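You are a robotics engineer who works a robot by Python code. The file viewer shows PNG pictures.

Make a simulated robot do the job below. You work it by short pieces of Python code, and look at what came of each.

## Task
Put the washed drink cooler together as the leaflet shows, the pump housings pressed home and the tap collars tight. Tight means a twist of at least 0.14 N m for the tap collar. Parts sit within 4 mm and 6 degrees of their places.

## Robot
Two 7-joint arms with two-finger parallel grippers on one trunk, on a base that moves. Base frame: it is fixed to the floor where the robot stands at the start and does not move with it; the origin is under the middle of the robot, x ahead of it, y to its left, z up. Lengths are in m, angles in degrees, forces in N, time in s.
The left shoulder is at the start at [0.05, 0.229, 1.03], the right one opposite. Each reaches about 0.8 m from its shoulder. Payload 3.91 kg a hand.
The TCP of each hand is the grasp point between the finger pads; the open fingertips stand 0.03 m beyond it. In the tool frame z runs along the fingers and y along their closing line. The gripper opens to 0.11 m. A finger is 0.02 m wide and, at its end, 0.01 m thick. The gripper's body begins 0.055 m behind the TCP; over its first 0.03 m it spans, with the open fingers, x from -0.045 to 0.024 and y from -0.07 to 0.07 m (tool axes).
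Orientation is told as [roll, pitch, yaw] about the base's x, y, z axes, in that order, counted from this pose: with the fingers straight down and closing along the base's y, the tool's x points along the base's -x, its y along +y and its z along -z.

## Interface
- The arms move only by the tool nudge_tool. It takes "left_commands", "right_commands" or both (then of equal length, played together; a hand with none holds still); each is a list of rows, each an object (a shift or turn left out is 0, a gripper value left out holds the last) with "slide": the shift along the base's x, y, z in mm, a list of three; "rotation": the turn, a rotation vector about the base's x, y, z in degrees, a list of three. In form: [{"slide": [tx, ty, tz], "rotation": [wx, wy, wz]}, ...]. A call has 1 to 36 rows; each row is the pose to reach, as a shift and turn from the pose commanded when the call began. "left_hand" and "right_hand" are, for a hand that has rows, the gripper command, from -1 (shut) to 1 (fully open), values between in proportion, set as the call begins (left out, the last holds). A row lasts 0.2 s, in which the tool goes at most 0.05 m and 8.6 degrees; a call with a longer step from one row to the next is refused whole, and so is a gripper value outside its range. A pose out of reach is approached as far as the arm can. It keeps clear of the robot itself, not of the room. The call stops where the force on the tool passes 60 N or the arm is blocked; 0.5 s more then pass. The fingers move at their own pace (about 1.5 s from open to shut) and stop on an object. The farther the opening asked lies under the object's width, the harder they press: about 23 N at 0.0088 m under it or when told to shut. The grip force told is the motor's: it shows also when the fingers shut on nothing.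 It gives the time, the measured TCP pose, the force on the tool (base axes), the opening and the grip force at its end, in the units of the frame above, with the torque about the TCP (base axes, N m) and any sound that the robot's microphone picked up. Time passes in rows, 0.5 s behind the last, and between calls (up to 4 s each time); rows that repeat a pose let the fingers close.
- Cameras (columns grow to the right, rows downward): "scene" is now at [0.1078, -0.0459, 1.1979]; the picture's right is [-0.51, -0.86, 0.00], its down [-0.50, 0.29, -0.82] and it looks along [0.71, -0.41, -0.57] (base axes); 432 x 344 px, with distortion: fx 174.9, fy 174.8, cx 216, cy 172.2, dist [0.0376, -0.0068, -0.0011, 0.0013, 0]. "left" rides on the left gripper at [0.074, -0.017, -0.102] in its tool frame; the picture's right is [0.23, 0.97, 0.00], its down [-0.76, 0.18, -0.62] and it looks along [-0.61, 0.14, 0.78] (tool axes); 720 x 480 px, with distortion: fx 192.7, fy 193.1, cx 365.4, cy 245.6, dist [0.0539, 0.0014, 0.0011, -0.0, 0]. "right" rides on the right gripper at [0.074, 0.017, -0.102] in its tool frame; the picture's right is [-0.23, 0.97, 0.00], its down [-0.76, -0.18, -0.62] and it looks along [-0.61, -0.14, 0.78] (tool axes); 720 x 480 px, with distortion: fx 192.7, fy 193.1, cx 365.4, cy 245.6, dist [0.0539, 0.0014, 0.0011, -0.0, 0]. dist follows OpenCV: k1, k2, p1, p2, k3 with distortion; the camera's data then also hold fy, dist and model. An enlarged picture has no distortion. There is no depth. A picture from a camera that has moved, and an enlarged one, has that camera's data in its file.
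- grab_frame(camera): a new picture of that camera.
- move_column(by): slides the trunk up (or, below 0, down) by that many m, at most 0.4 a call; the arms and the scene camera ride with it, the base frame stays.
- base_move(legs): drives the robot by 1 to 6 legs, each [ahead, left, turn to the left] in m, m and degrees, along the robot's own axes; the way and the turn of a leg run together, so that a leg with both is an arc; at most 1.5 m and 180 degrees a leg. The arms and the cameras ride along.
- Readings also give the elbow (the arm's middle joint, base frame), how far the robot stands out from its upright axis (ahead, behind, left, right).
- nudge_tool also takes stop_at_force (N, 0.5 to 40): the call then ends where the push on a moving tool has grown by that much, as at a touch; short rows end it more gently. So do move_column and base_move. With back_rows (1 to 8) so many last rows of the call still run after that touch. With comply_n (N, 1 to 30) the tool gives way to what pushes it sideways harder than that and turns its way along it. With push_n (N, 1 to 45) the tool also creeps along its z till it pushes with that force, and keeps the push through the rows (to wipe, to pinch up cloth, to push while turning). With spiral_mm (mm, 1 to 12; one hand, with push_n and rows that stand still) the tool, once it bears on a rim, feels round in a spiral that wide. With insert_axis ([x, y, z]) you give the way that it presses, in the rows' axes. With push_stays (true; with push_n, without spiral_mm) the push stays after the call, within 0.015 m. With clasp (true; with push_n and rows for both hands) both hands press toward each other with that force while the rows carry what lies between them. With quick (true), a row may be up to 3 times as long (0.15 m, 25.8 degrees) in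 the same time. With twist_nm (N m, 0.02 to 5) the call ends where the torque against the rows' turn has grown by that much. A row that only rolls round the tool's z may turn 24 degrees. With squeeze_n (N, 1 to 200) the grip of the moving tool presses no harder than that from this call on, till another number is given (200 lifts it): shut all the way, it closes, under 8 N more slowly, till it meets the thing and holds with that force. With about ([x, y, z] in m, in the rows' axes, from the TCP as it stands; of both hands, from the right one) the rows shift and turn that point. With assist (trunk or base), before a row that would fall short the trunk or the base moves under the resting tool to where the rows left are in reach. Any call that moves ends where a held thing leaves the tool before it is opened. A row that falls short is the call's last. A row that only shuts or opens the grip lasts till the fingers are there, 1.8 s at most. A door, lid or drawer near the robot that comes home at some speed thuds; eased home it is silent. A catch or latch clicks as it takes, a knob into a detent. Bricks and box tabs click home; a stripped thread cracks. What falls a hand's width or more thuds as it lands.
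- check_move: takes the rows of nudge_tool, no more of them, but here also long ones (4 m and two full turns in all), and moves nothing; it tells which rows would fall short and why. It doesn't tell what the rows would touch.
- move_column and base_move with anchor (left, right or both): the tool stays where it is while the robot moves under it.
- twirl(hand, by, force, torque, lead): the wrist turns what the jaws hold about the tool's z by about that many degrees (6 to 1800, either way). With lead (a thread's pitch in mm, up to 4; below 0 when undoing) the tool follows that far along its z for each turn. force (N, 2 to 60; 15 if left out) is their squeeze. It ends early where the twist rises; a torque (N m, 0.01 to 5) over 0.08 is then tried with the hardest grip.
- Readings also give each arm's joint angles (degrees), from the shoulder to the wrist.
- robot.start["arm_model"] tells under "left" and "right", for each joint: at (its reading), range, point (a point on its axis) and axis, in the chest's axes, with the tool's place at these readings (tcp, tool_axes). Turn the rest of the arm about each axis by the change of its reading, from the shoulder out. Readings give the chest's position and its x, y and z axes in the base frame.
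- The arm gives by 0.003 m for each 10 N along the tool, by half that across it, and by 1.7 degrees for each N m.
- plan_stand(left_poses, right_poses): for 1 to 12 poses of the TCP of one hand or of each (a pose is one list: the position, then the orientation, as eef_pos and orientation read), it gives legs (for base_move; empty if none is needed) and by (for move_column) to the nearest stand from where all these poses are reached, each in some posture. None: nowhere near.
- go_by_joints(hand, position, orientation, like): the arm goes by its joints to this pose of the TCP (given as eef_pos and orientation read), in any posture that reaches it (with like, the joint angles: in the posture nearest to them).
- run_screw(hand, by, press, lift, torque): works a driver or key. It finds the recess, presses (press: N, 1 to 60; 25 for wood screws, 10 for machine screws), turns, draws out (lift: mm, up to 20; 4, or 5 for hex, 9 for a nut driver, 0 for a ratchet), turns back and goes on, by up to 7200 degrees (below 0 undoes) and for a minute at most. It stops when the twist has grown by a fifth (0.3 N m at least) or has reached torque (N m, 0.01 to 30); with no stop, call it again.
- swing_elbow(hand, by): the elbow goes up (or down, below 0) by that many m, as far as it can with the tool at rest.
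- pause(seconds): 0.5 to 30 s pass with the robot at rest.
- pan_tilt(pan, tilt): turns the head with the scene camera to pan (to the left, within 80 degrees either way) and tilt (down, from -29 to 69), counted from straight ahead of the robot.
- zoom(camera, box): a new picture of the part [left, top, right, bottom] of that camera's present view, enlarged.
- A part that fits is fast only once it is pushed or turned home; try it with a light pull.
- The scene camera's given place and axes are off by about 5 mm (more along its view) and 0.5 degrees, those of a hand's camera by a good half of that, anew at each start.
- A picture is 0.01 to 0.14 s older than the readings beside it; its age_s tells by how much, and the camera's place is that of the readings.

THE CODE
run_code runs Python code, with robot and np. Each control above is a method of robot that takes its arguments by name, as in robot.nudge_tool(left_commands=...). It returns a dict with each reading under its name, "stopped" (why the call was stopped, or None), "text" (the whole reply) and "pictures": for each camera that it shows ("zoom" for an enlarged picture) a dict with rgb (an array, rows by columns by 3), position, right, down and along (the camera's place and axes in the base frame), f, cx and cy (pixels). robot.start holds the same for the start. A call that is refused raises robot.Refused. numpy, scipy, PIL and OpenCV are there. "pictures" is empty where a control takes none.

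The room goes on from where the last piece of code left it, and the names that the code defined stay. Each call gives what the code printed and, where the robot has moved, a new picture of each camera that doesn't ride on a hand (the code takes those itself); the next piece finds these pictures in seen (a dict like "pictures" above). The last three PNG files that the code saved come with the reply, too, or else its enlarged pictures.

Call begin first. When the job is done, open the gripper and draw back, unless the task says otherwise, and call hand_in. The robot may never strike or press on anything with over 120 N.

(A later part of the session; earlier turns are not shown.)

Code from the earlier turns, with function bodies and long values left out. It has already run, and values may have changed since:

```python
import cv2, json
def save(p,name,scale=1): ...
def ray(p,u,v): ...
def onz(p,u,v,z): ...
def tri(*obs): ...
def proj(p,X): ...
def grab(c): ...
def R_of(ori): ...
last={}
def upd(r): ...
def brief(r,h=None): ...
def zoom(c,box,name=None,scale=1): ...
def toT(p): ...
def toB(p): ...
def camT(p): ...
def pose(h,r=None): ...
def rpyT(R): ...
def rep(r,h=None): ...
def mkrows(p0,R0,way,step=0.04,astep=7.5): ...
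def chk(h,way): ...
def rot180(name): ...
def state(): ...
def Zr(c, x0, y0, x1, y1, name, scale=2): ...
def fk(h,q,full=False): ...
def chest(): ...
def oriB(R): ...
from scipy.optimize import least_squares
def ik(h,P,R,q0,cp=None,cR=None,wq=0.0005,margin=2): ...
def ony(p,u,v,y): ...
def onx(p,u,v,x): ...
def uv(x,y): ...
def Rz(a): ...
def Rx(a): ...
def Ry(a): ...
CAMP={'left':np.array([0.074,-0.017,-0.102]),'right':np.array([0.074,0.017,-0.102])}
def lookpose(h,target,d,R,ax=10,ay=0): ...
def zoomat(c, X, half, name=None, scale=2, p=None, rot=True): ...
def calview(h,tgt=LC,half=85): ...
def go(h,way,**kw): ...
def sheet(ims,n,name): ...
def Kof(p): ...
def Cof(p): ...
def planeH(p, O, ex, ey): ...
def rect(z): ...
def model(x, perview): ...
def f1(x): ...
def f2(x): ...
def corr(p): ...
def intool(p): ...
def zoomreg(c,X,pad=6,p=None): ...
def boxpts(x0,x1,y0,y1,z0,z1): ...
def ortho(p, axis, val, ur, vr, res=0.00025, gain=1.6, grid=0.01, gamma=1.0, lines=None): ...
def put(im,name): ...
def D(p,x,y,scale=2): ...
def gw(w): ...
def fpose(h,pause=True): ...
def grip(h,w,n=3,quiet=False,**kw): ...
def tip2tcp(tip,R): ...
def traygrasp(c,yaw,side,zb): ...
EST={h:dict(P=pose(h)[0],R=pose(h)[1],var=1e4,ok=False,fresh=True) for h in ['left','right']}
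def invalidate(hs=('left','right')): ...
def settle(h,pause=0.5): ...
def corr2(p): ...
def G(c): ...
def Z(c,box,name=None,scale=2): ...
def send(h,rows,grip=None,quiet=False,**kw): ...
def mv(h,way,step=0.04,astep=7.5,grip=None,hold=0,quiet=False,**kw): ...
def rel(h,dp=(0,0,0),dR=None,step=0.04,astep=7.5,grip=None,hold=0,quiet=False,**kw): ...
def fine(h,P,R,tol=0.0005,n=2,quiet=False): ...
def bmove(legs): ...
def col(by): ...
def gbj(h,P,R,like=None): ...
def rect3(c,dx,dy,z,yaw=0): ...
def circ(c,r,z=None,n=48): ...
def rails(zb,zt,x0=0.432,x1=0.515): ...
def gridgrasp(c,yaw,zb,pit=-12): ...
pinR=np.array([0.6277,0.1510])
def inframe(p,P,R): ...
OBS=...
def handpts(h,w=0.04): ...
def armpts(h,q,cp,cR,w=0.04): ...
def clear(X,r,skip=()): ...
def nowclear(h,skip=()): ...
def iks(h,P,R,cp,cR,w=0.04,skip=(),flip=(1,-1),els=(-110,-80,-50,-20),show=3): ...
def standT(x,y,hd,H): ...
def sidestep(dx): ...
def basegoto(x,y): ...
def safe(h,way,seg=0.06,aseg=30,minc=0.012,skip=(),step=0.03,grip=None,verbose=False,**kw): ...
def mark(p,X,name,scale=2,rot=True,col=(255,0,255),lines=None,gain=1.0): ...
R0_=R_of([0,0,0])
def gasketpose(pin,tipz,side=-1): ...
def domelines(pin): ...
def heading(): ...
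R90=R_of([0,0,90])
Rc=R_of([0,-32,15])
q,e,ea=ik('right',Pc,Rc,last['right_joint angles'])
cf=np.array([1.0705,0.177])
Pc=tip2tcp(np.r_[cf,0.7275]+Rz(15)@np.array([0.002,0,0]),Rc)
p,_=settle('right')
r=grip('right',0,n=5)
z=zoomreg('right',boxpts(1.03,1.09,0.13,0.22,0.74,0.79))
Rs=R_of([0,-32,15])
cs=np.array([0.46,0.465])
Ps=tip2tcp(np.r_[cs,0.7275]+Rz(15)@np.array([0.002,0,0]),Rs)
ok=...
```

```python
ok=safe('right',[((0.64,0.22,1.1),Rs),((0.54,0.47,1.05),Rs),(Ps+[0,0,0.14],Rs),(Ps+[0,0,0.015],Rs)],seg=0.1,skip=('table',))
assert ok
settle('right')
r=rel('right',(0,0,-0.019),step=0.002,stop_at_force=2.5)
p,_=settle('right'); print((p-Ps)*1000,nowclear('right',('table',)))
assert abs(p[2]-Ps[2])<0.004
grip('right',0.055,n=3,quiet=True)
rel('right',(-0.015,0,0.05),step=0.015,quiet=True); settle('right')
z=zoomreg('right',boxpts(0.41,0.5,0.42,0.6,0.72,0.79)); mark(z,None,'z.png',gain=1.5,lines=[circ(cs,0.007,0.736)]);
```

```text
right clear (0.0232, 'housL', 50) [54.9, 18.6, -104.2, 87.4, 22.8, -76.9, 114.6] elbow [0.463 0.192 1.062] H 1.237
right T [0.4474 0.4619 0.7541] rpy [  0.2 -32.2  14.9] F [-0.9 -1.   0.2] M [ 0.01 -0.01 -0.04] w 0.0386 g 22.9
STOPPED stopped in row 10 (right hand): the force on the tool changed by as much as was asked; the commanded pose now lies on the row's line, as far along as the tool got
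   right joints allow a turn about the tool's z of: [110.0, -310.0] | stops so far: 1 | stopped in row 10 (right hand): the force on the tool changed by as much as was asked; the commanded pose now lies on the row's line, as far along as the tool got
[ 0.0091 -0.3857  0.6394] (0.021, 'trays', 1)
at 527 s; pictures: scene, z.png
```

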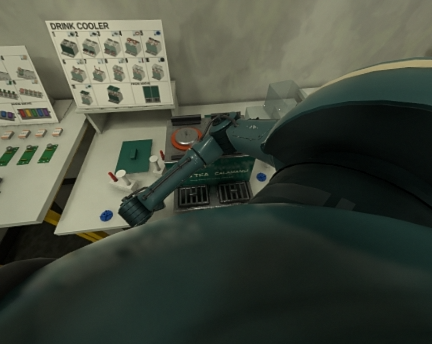

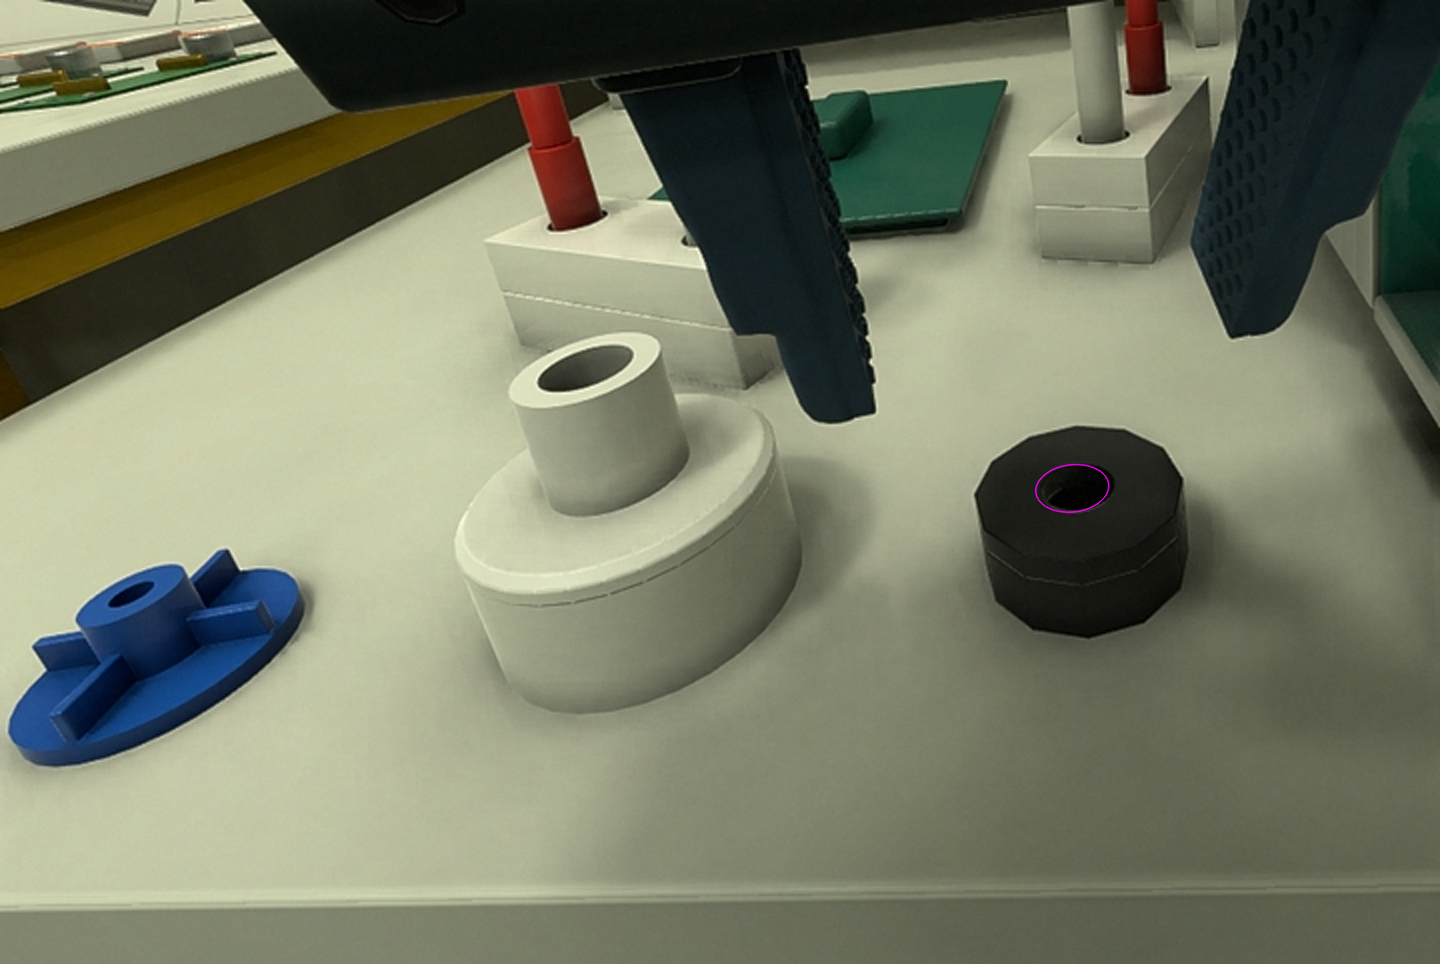

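```python
OBS['collarL']=(0.44,0.48,0.445,0.485,0.72,0.737)
safe('right',[((0.45,0.46,1.0),Rs),((0.56,0.42,1.1),R_of([0,-15,20])),((0.66,0.15,1.12),R_of([0,-10,-20]))],seg=0.12,aseg=45,skip=('table',),grip=gw(0.045))
basegoto(0.04,0.08); bmove([[0,0,87-heading()]]); basegoto(0.16,0.08); rep(last if False else state(),'right')
col(1.2-chest()[0][2])
Rl=R_of([0,-5,0]); lf=np.array([0.901,0.1585]); Pl=tip2tcp(np.r_[lf,0.736],Rl)
ok=safe('right',[((0.85,0.17,1.05),Rl),(Pl+[0,0,0.15],Rl)],seg=0.1,verbose=True)
settle('right')
z=zoomreg('right',boxpts(0.79,1.01,0.08,0.24,0.72,0.75)); mark(z,None,'z.png',gain=1.8)
put(ortho(z,'z',0.7305,(0.07,0.25),(0.78,1.02),res=0.00025,gain=2.2),'o.png')
```

```text
right clear (0.1585, 'domeR', 50) [80.9, 78.8, -66.5, 101.8, 81.5, -103.1, 79.1] elbow [ 0.476 -0.083  1.233] H 1.234
base [0.0395 0.0786 1.2339] heading 38.5 None
  took 1.9
base [0.0395 0.0782 1.2339] heading 87.1 None
base [0.1576 0.0793 1.2346] heading 87.1 None
  took 2.0
right T [0.6409 0.4759 1.1201] rpy [-0.1 -9.7 28.5] F [-0.2 -0.2  0.6] M [0.01 0.01 0.  ] w 0.0453 g 0.1
   stops so far: 1
chest [0.158  0.0799 1.2014] None
[0.693 0.4   1.075] (0.1218, 'domeL', 47) [77.2, 95.2, -66.5, 107.2, 86.0, -97.8, 77.0] [0.7   0.093 1.209]
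[0.746 0.323 1.067] (0.1211, 'stops', 50) [76.9, 110.0, -70.6, 107.9, 89.5, -92.8, 71.2] [0.68  0.019 1.226]
[0.798 0.247 1.058] (0.1225, 'stops', 50) [79.8, 120.6, -77.4, 103.2, 90.3, -89.4, 63.3] [ 0.66  -0.034  1.233]
[0.85 0.17 1.05] (0.1474, 'stops', 47) [79.7, 126.8, -81.0, 93.0, 92.2, -87.2, 53.8] [ 0.642 -0.062  1.237]
[0.874 0.164 0.983] (0.1302, 'stops', 47) [83.3, 123.5, -94.1, 86.5, 90.4, -77.1, 50.3] [ 0.651 -0.046  1.219]
[0.898 0.158 0.916] (0.0828, 'stops', 43) [86.4, 117.9, -107.6, 76.6, 92.9, -66.5, 45.7] [ 0.667 -0.024  1.206]
right clear (0.0828, 'stops', 43) [86.4, 117.9, -107.6, 76.6, 92.9, -66.5, 45.7] elbow [ 0.667 -0.024  1.206] H 1.204
at 552 s; pictures: scene, z.png, o.png
```

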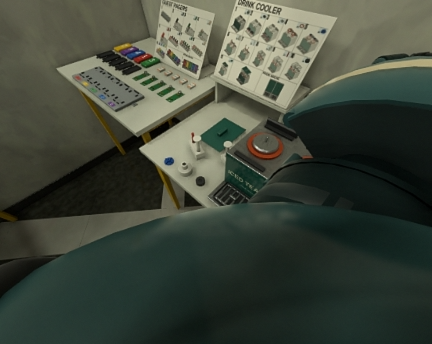

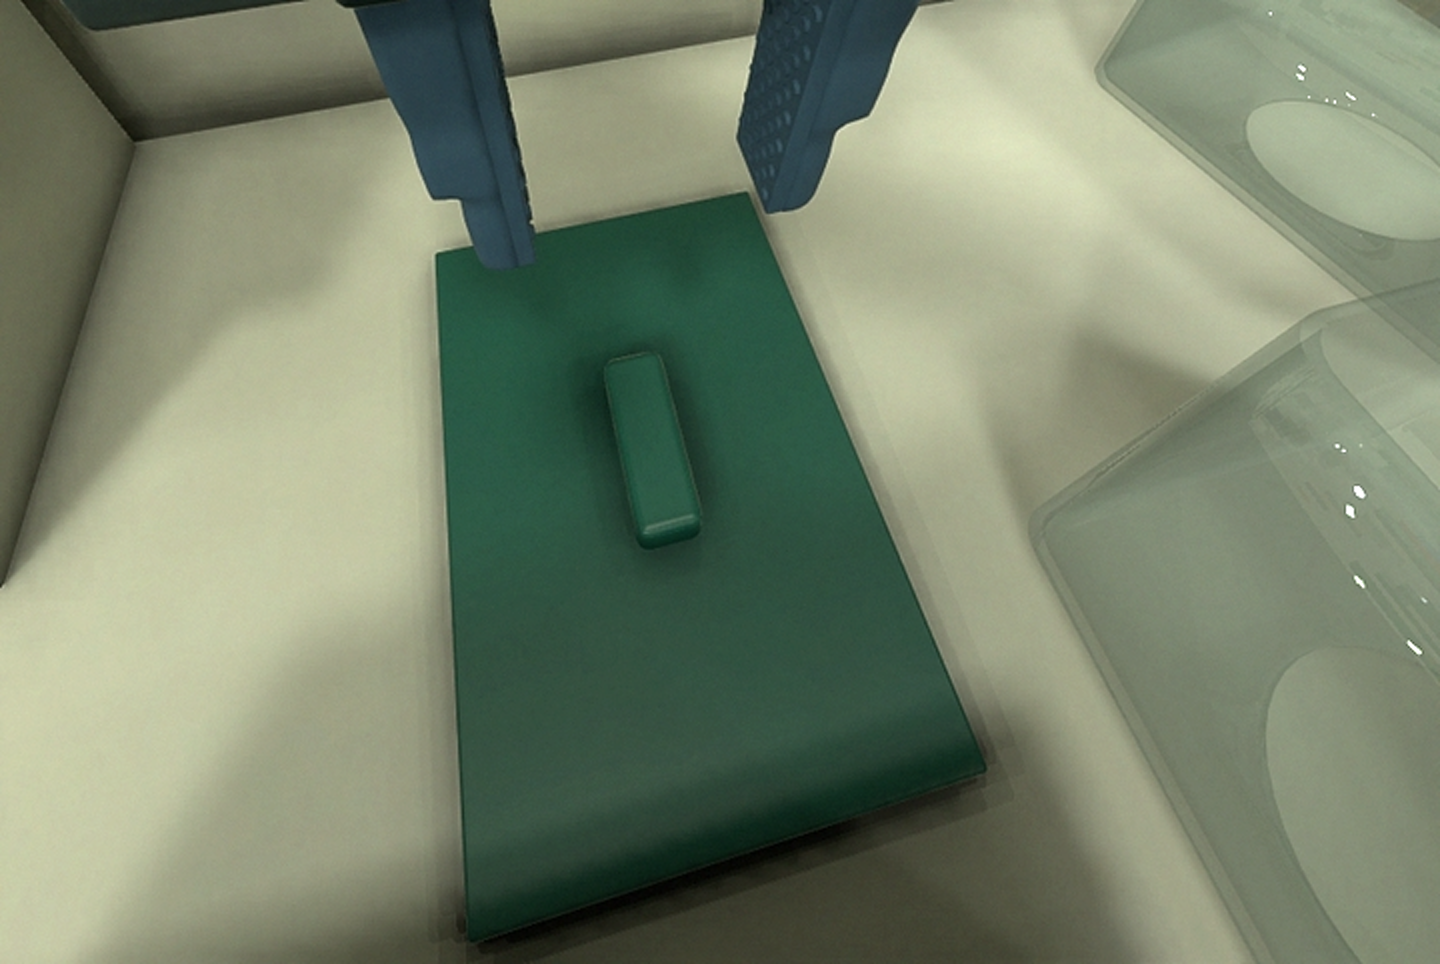

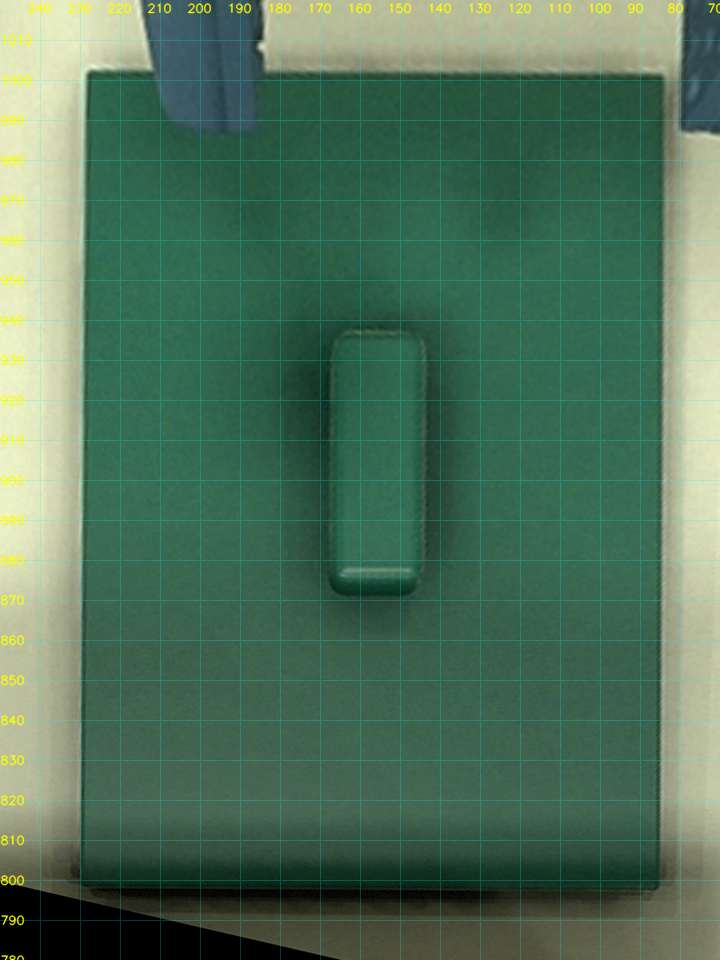

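```python
lf=np.array([0.9003,0.1568]); Rl=R_of([0,-5,-0.35]); Pl=tip2tcp(np.r_[lf,0.7345],Rl)
r=robot.move_column(by=-0.05); upd(r); invalidate()
ok=safe('right',[(Pl+[0,0,0.03],Rl)],seg=0.04,step=0.02,skip=('lid2','lid2h'),verbose=True); assert ok
fine('right',Pl+[0,0,0.03],Rl)
r=mv('right',(Pl,Rl),step=0.006,stop_at_force=4); fine('right',Pl,Rl,n=1); print(last['right_joint angles'],nowclear('right',('lid2','lid2h')))
r=grip('right',0,n=5)
assert 0.018<r['right_gripper_width']<0.025
OBS.pop('lid2');OBS.pop('lid2h')
rel('right',(0,0,0.05),step=0.012)
col(0.09)
safe('right',[((0.9,0.157,1.05),Rl),((0.78,0.25,1.1),R_of([0,-5,30]))],seg=0.1)
z=G('right'); mark(z,None,'z.png');
```

```text
[0.898 0.158 0.831] (0.0465, 'stops', 43) [87.3, 115.8, -114.2, 74.2, 95.0, -61.0, 45.0] [ 0.668 -0.015  1.146]
[0.898 0.157 0.794] (0.0468, 'cooler', 43) [90.0, 112.4, -123.9, 70.3, 98.5, -54.9, 44.2] [ 0.676 -0.001  1.137]
right clear (0.0468, 'cooler', 43) [90.0, 112.4, -123.9, 70.3, 98.5, -54.9, 44.2] elbow [ 0.676 -0.001  1.137] H 1.148
right at [0.8977 0.157  0.7941] [ 0.  -4.6 -0.8] err mm [ 0.  -0.2  0.2]
right T [0.8985 0.156  0.7654] rpy [ 0.4 -5.  -0.2] F [-1.1  0.3 -0.6] M [-0.01  0.01  0.01] w 0.0453 g 0.0
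   right joints allow a turn about the tool's z of: [130.0, -210.0] | stops so far: 1
right at [0.8978 0.1565 0.7647] [ 0.3 -5.  -0.3] err mm [-0.1  0.3 -0.3]
[92.1, 110.2, -130.7, 68.1, 102.0, -50.2, 42.7] (0.0359, 'table', 47)
right T [0.8984 0.1562 0.7657] rpy [ 0.5 -5.  -0.2] F [0.5 0.5 0.1] M [-0.03 -0.   -0.03] w 0.0215 g 23.2
   right joints allow a turn about the tool's z of: [130.0, -210.0] | stops so far: 1
right T [0.8992 0.1573 0.8157] rpy [ 0.3 -5.  -0.2] F [-1.1 -0.1 -0.6] M [-0.01  0.01  0.  ] w 0.0215 g 23.0
   right joints allow a turn about the tool's z of: [130.0, -210.0] | stops so far: 1
chest [0.1575 0.0803 1.23  ] None
right clear (0.154, 'stops', 50) [78.0, 121.7, -74.3, 106.4, 93.5, -89.9, 42.6] elbow [ 0.657 -0.036  1.269] H 1.232
at 570 s; pictures: scene, z.png
```

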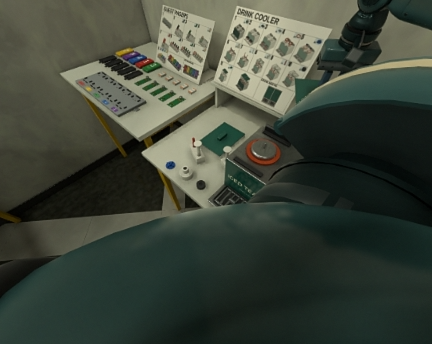

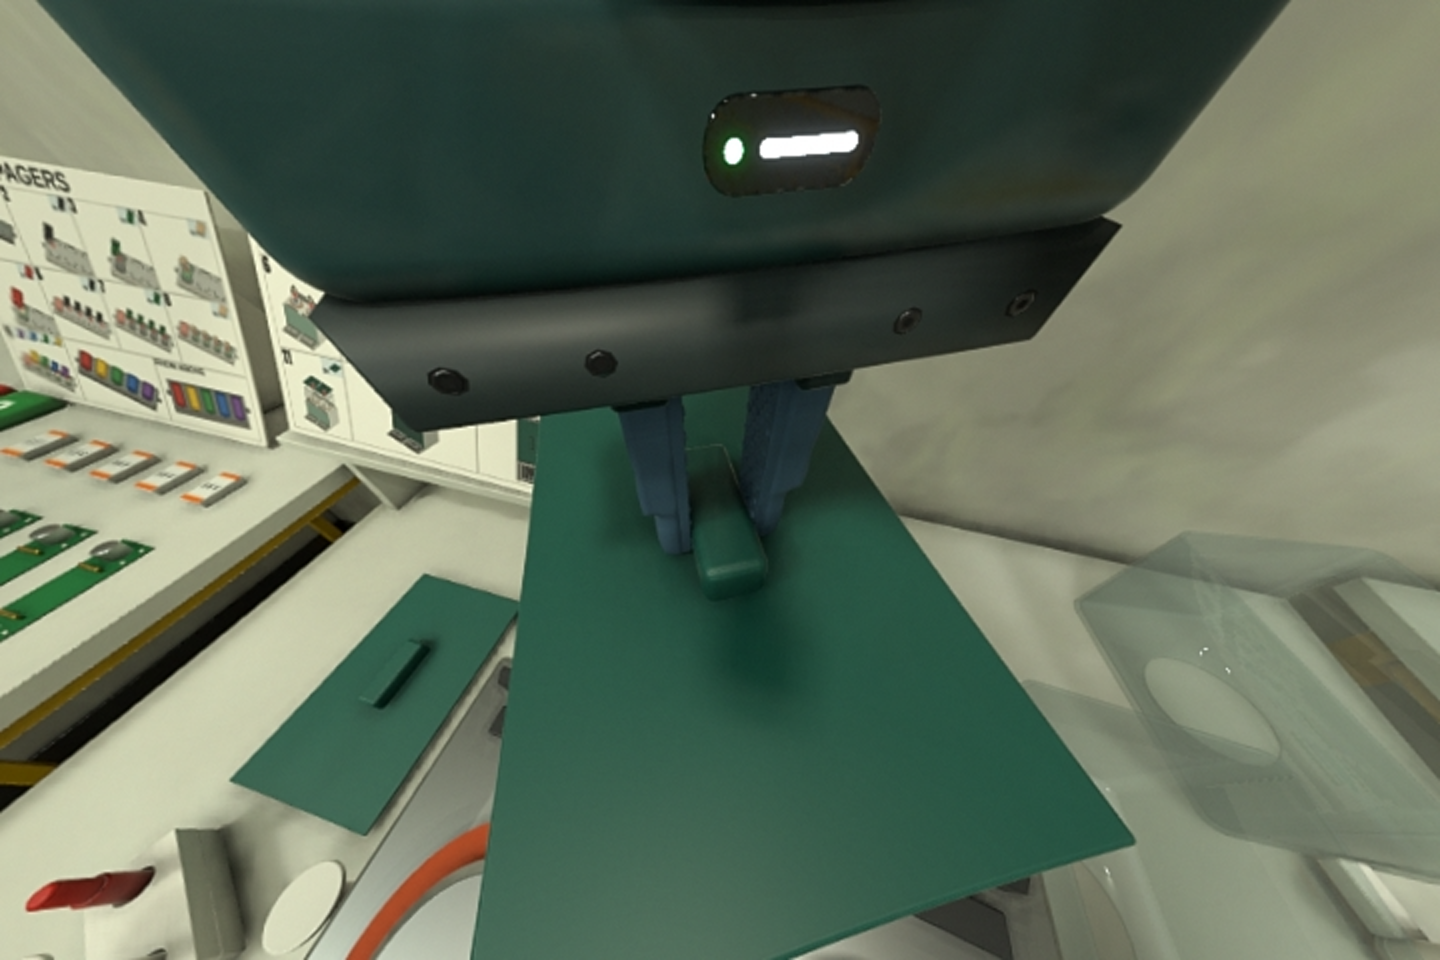

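```python
safe('right',[((0.6,0.44,1.12),R_of([0,-5,85]))],seg=0.12,aseg=45)
basegoto(0.05,0.12); bmove([[0,0,-heading()]]); basegoto(0.1,0.16); upd(robot.pan_tilt(pan=0,tilt=45))
safe('right',[((0.56,-0.08,1.16),R_of([0,-5,0]))],seg=0.12,aseg=45)
go('left',((0.5,0.2,1.09),R_of([0,-75,-65])),quiet=True)
settle('left');settle('right'); Pr=EST['right']['P']; print(Pr,nowclear('left'))
z=zoomreg('left',[Pr+d for d in np.array(boxpts(-.11,.11,-.08,.08,-.05,0))]); mark(z,None,'z.png',gain=2.5); zlid=z
```

```text
right clear (0.1786, 'domeL', 47) [76.2, 84.2, -61.0, 111.2, 91.7, -100.7, 28.6] elbow [0.698 0.152 1.23 ] H 1.232
base [0.0485 0.1198 1.2321] heading 87.1 None
  took 1.9
base [0.0488 0.1194 1.2321] heading 0.8 None
base [0.1006 0.1607 1.2315] heading 0.8 None
  took 1.4
right clear (0.2601, 'domeR', 50) [94.0, 52.7, -74.6, 104.5, 93.1, -104.3, 52.8] elbow [ 0.361 -0.298  1.256] H 1.238
[ 0.5596 -0.0805  1.1601] (0.129, 'cooler', 43)
at 589 s; pictures: scene, z.png
```

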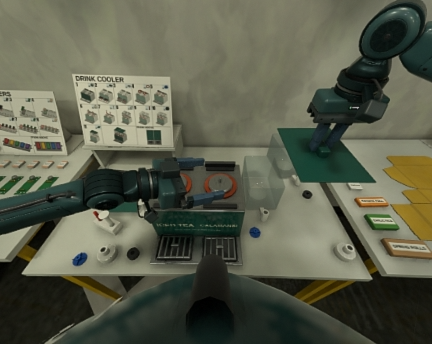

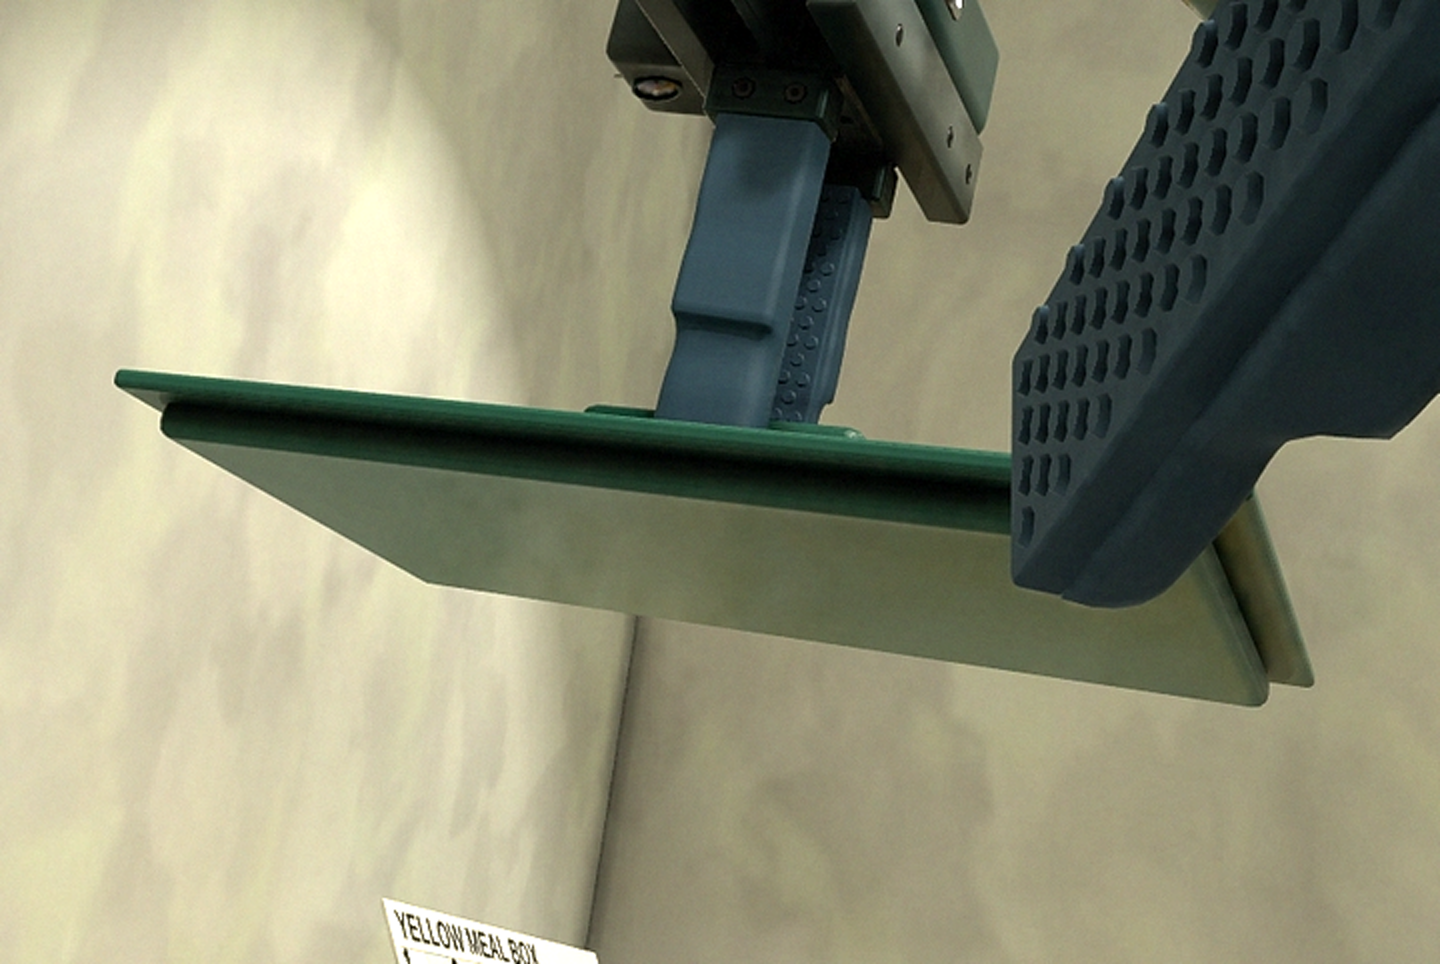

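```python
go('left',((0.48,0.42,1.08),R_of([0,-20,-20])),quiet=True)
l2=np.array([0.525,-0.160]); Rl=R_of([0,-5,0]); Pl=tip2tcp(np.r_[l2,0.7345],Rl)
ok=safe('right',[(Pl+[0,0,0.25],Rl),(Pl+[0,0,0.08],Rl)],seg=0.12); assert ok
settle('right'); s_=zoomreg('scene',boxpts(0.41,0.68,-0.33,0.05,0.72,0.8)); mark(s_,None,'s.png',3,gain=1.6,lines=[rect3(l2,0.204,0.144,0.73)])
```

```text
right clear (0.0874, 'bowl1', 12) [59.5, 62.5, -90.2, 100.8, 66.0, -62.7, 44.9] elbow [ 0.299 -0.329  1.162] H 1.241
at 596 s; pictures: scene, s.png
```

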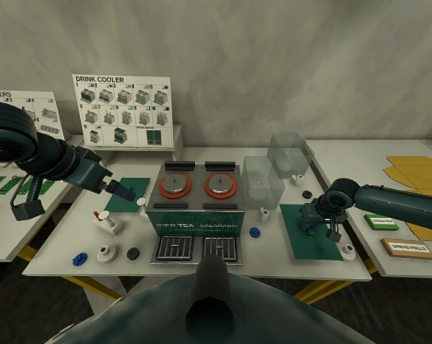

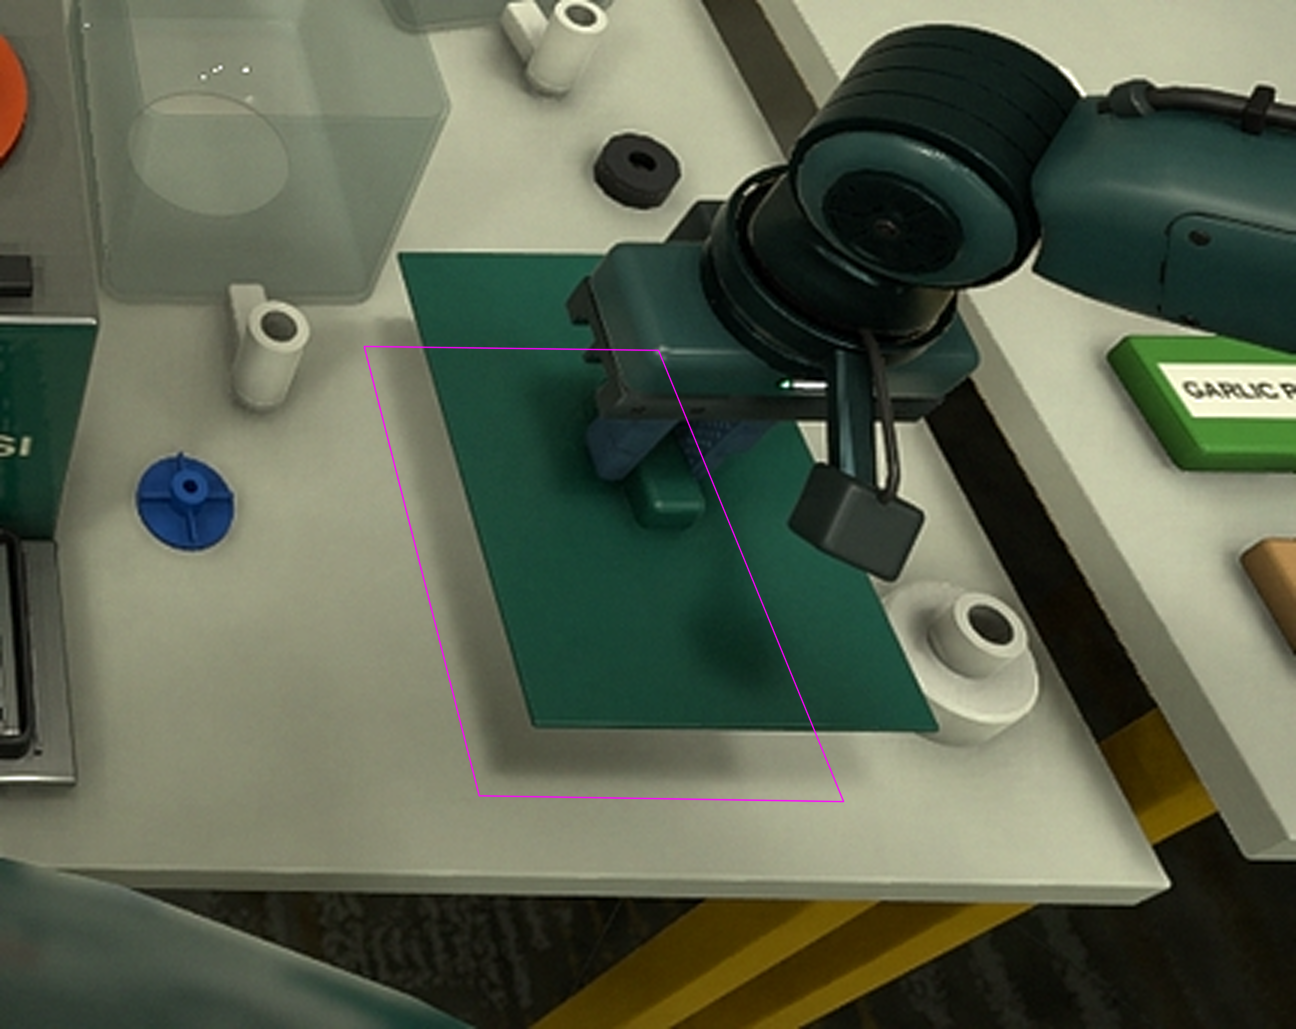

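```python
mv('right',(Pl+[0,0,0.012],Rl),step=0.015,quiet=True); settle('right')
r=rel('right',(0,0,-0.016),step=0.002,stop_at_force=2.5,quiet=True)
p,_=settle('right'); print((p-Pl)*1000); assert abs(p[2]-Pl[2])<0.004
grip('right',0.04,n=3,quiet=True); rel('right',(0,0,0.06),step=0.015,quiet=True)
OBS['lid2']=(0.423,0.627,-0.232,-0.088,0.72,0.732); OBS['lid2h']=(0.495,0.555,-0.172,-0.148,0.72,0.752)
basegoto(0.06,0.22)
safe('right',[((0.5,-0.05,0.9),R0_),((0.555,-0.02,0.87),R0_)],seg=0.1)
safe('left',[((0.47,0.64,1.0),R0_),((0.47,0.645,0.86),R0_)],seg=0.1,grip=gw(0.04))
settle('left');settle('right')
I={}; I['right']=zoomreg('right',boxpts(0.52,0.575,-0.02,0.04,0.72,0.74)); I['left']=zoomreg('left',boxpts(0.42,0.47,0.61,0.67,0.72,0.74))
put(np.hstack([ortho(I['left'],'z',0.737,(0.61,0.68),(0.41,0.48),res=0.0001,gain=1.8),ortho(I['right'],'z',0.737,(-0.025,0.045),(0.51,0.58),res=0.0001,gain=1.8)]),'o.png')
print(I['left']['position'],I['right']['position'])
```

```text
right T [ 0.5226 -0.1598  0.7657] rpy [ 0.2 -5.  -0.3] F [0.4 0.4 0.1] M [0.07 0.   0.  ] w 0.0215 g 22.6
STOPPED stopped in row 7 (right hand): the force on the tool changed by as much as was asked; the commanded pose now lies on the row's line, as far along as the tool got
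   right joints allow a turn about the tool's z of: [130.0, -220.0] | stops so far: 1 | stopped in row 7 (right hand): the force on the tool changed by as much as was asked; the commanded pose now lies on the row's line, as far along as the tool got
[-0.7545 -0.1641  1.1771]
base [0.0608 0.2207 1.2385] heading 0.8 None
  took 1.5
right clear (0.0361, 'cooler', 8) [66.6, 44.2, -87.6, 85.6, 74.1, -75.0, 43.9] elbow [ 0.333 -0.207  1.146] H 1.236
left clear (0.0579, 'tubeA', 47) [51.7, 69.1, -76.1, 91.4, 75.8, -68.4, 22.3] elbow [0.205 0.735 1.163] H 1.237
[0.3904 0.627  0.9636] [0.4809 0.0006 0.9697]
at 614 s; pictures: scene, o.png
```

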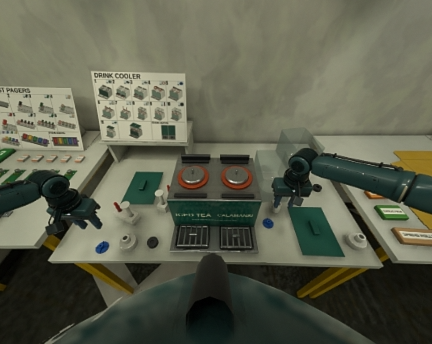

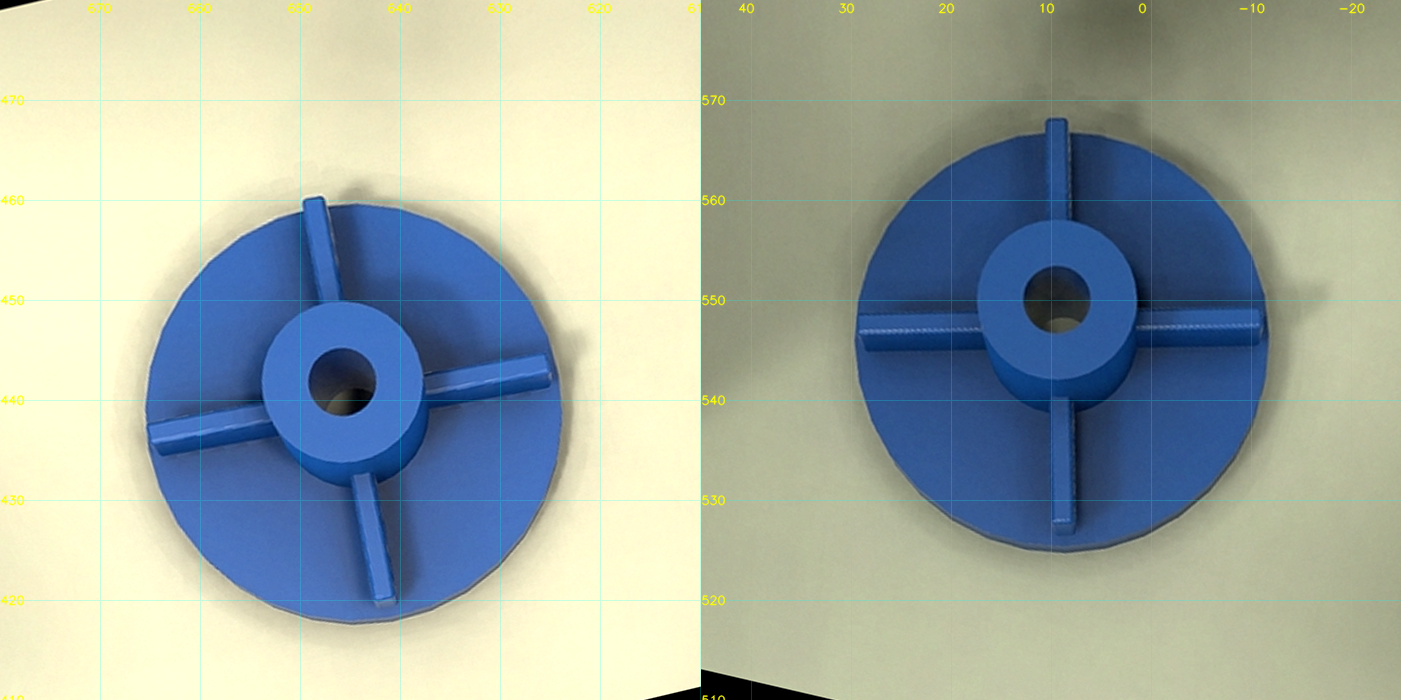

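```python
iR=np.array([0.5501,0.0094]); iL=np.array([0.4419,0.6458])
PiR=tip2tcp(np.r_[iR,0.7312],R90)
ok=safe('right',[((0.54,-0.03,0.88),R90),(PiR+[0,0,0.06],R90),(PiR+[0,0,0.02],R90)],seg=0.05,aseg=45,minc=0.008,step=0.02,grip=gw(0.032),stop_at_force=8); assert ok
fine('right',PiR+[0,0,0.02],R90)
z=zoomreg('right',boxpts(0.52,0.58,-0.02,0.04,0.72,0.76)); mark(z,None,'z.png',gain=1.8,lines=[circ(iR,0.008,0.737),circ(iR,0.00335,0.737),circ(iR,0.022,0.723)]);
```

```text
right clear (0.0161, 'cooler', 10) [62.0, 34.9, -95.9, 73.6, 72.7, -63.1, -45.3] elbow [ 0.348 -0.164  1.115] H 1.24
right at [0.5503 0.0095 0.7812] [ 0.2 -0.2 90. ] err mm [-0.2 -0.1 -0. ]
at 624 s; pictures: scene, z.png
```

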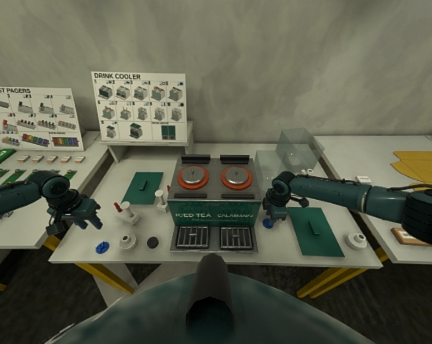

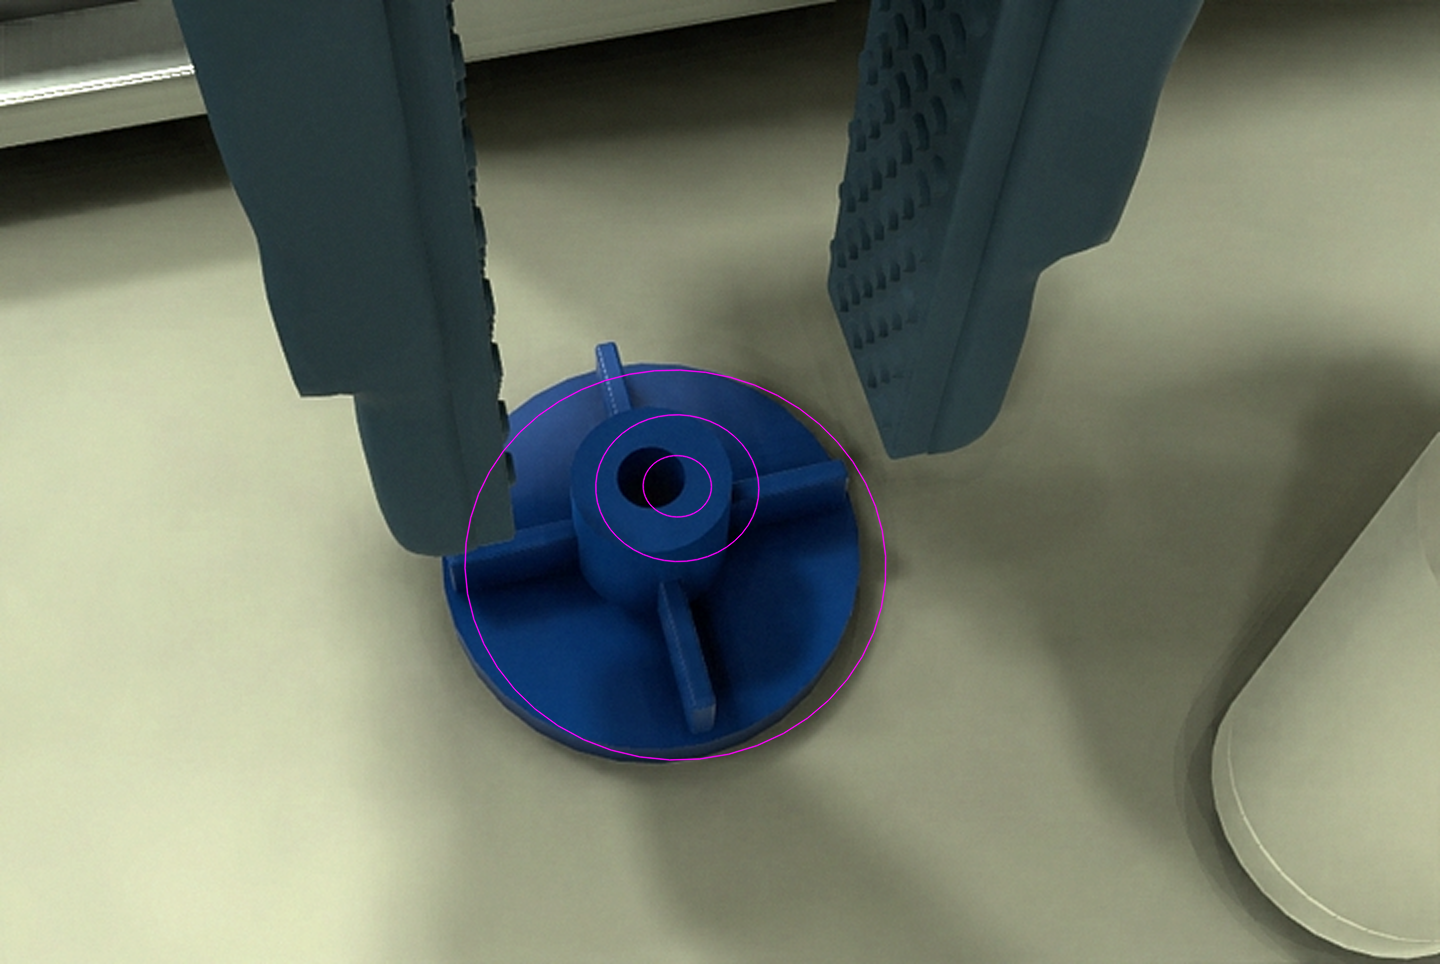

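```python
def fitcirc(p,c,r,z,srch=0.0015,n=72,arc=(0,360),fix_r=False,sign=0,ch=None,it=3):
    # fit a horizontal circle's centre (and radius) at height z to the strongest radial edge
    c=np.array(c[:2],float); img=np.asarray(p['rgb']).astype(np.float32); g=img.mean(2) if ch is None else img@np.array(ch,np.float32)
    g=cv2.GaussianBlur(g,(0,0),0.8)
    for k in range(it):
        th=np.radians(np.linspace(arc[0],arc[1],n,endpoint=False)); ds=np.linspace(-srch,srch,61); P=[];W=[]
        for t in th:
            d=np.array([np.cos(t),np.sin(t)]); X=np.c_[c+np.outer(r+ds,d),np.full(len(ds),z)]
            U=proj(p,X).astype(np.float32); v=cv2.remap(g,U[None,:,0],U[None,:,1],cv2.INTER_LINEAR)[0]
            gr=np.gradient(cv2.GaussianBlur(v[None],(0,0),1.5)[0]); s=np.abs(gr) if sign==0 else gr*sign
            i=s[2:-2].argmax()+2; P.append(X[i,:2]); W.append(max(s[i],0))
        P=np.array(P); W=np.minimum(np.array(W)/np.median(W),1.2)
        f=lambda x:(np.linalg.norm(P-x[:2],axis=1)-(r if fix_r else x[2]))*W*1000
        s=least_squares(f,np.r_[c,r],loss='cauchy',f_scale=0.15,x_scale=0.001); c=s.x[:2]
        if not fix_r: r=s.x[2]
        srch=max(srch*0.6,0.0006)
    return c,r,float(np.median(np.abs(f(s.x))))
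c0=onz(*D(z,651,478),0.737)[:2]; print(c0); iR2,rr,e=fitcirc(z,c0,0.00335,0.737,0.001); print(iR2,rr,e)
PiR=tip2tcp(np.r_[iR2,0.7312],R90)
mv('right',(PiR+[0,0,0.015],R90),step=0.005,quiet=True)
r=mv('right',(PiR,R90),step=0.004,stop_at_force=3); fine('right',PiR,R90,n=1)
r=grip('right',0,n=6,squeeze_n=12)
assert 0.013<r['right_gripper_width']<0.018
rel('right',(0,-0.005,0.03),step=0.008,quiet=True); p,Rm=settle('right')
z=zoomreg('right',[p+d for d in np.array(boxpts(-.025,.025,-.025,.025,-.045,-.02))])
zt=p[2]-0.03+(0.737-0.7312)
c,rr,e=fitcirc(z,p[:2],0.00335,zt,0.0015); print('bore rel TCP mm',(c-p[:2])*1000,rr,e); offR=c-p[:2]
mark(z,None,'z.png',gain=1.8,lines=[circ(c,0.008,zt),circ(c,0.00335,zt),circ(c,0.022,zt-0.014)]);
```

```text
[0.5478 0.0108]
[0.5478 0.0109] 0.0033403014614357975 0.02079096461613415
right T [0.5483 0.0119 0.76  ] rpy [-0.4  0.4 90.1] F [-0.3 -0.7 -0.5] M [ 0.02 -0.02 -0.01] w 0.0325 g 0.1
   right joints allow a turn about the tool's z of: [270.0, -130.0] | stops so far: 1
right at [0.5478 0.011  0.761 ] [ 0.2 -0.1 90. ] err mm [ 0.1 -0.1  0.2]
right T [0.548  0.011  0.7614] rpy [ 0.2 -0.1 90.1] F [-0.1 -0.1 -0.2] M [-0.01 -0.02  0.  ] w 0.0152 g 11.3
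   right joints allow a turn about the tool's z of: [270.0, -120.0] | stops so far: 1
bore rel TCP mm [ 0.0328 -0.7261] 0.003360924944246131 0.02879187084653984
at 632 s; pictures: scene, z.png
```

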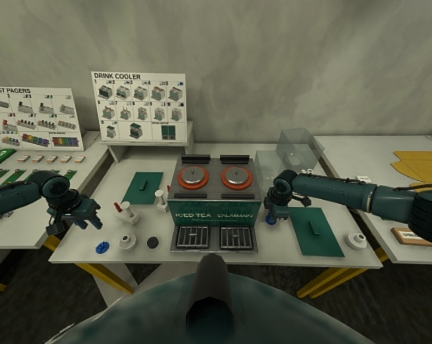

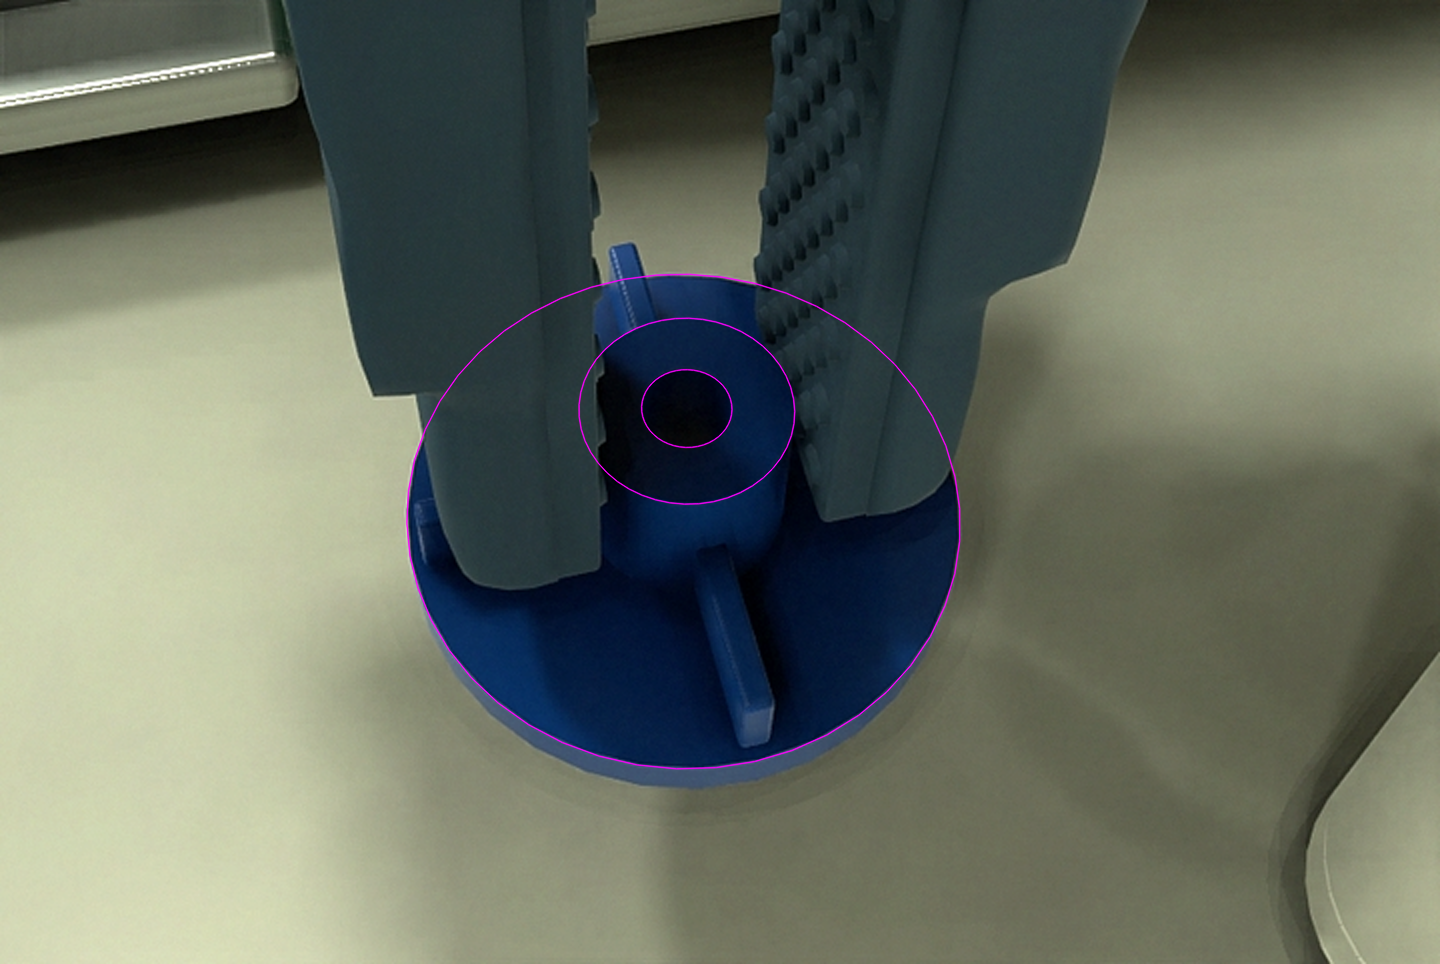

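```python
def lookat(h,target,cam,ax=5,roll=0):
    # tool pose that puts the camera at cam, seeing target ax degrees from the tool's z toward the fingers
    d=np.array(target,float)-np.array(cam,float); yaw=np.degrees(np.arctan2(d[1],d[0])); el=np.degrees(np.arctan2(d[2],np.hypot(d[0],d[1])))
    R=R_of([0,-(90+el-ax),yaw])@Rz(roll); return np.array(cam,float)-R@CAMP[h],R
Pp=np.r_[pinR-offR,1.0032]
ok=safe('right',[((0.54,0.0,1.04),R90),((Pp[0],Pp[1],1.04),R90),(Pp,R90)],seg=0.12); assert ok
Po,Ro=lookat('left',np.r_[pinR,0.96],(0.40,0.31,1.0),ax=0); print(Po,rpyT(Ro))
ok=safe('left',[((0.46,0.6,1.05),R_of([0,-30,-20])),((0.5,0.42,1.08),Ro),(Po,Ro)],seg=0.15,aseg=45,grip=1)
fine('right',Pp,R90); settle('left',0)
z=zoomreg('right',boxpts(0.575,0.68,0.10,0.205,0.91,0.97))
c,rr,e=fitcirc(z,pinR,0.0388,0.932,0.0028,arc=(180,360)); print('dome',c,rr,e)
mark(z,None,'z.png',gain=1.8,lines=[circ(c,rr,0.932),[np.r_[c,0.932],np.r_[c,0.953]]])
zl=zoomreg('left',boxpts(0.60,0.655,0.125,0.175,0.93,0.99)); mark(zl,None,'left.png',gain=1.8);
```

```text
right clear (0.0439, 'domeR', 47) [82.6, 14.7, -86.7, 62.9, 83.1, -87.9, -41.1] elbow [ 0.418 -0.062  1.208] H 1.245
[0.5012 0.2601 1.0587] [ -0.     -81.804  -34.9261]
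left clear (0.107, 'domeL', 50) [46.1, 45.5, -79.1, 129.0, -22.7, -45.5, 78.7] elbow [0.275 0.658 1.087] H 1.246
right at [0.6274 0.1513 1.0033] [ 0.  -0.2 90. ] err mm [ 0.2  0.4 -0.1]
dome [0.627 0.153] 0.03875437829189873 0.07358344483537042
at 647 s; pictures: scene, z.png, left.png
```

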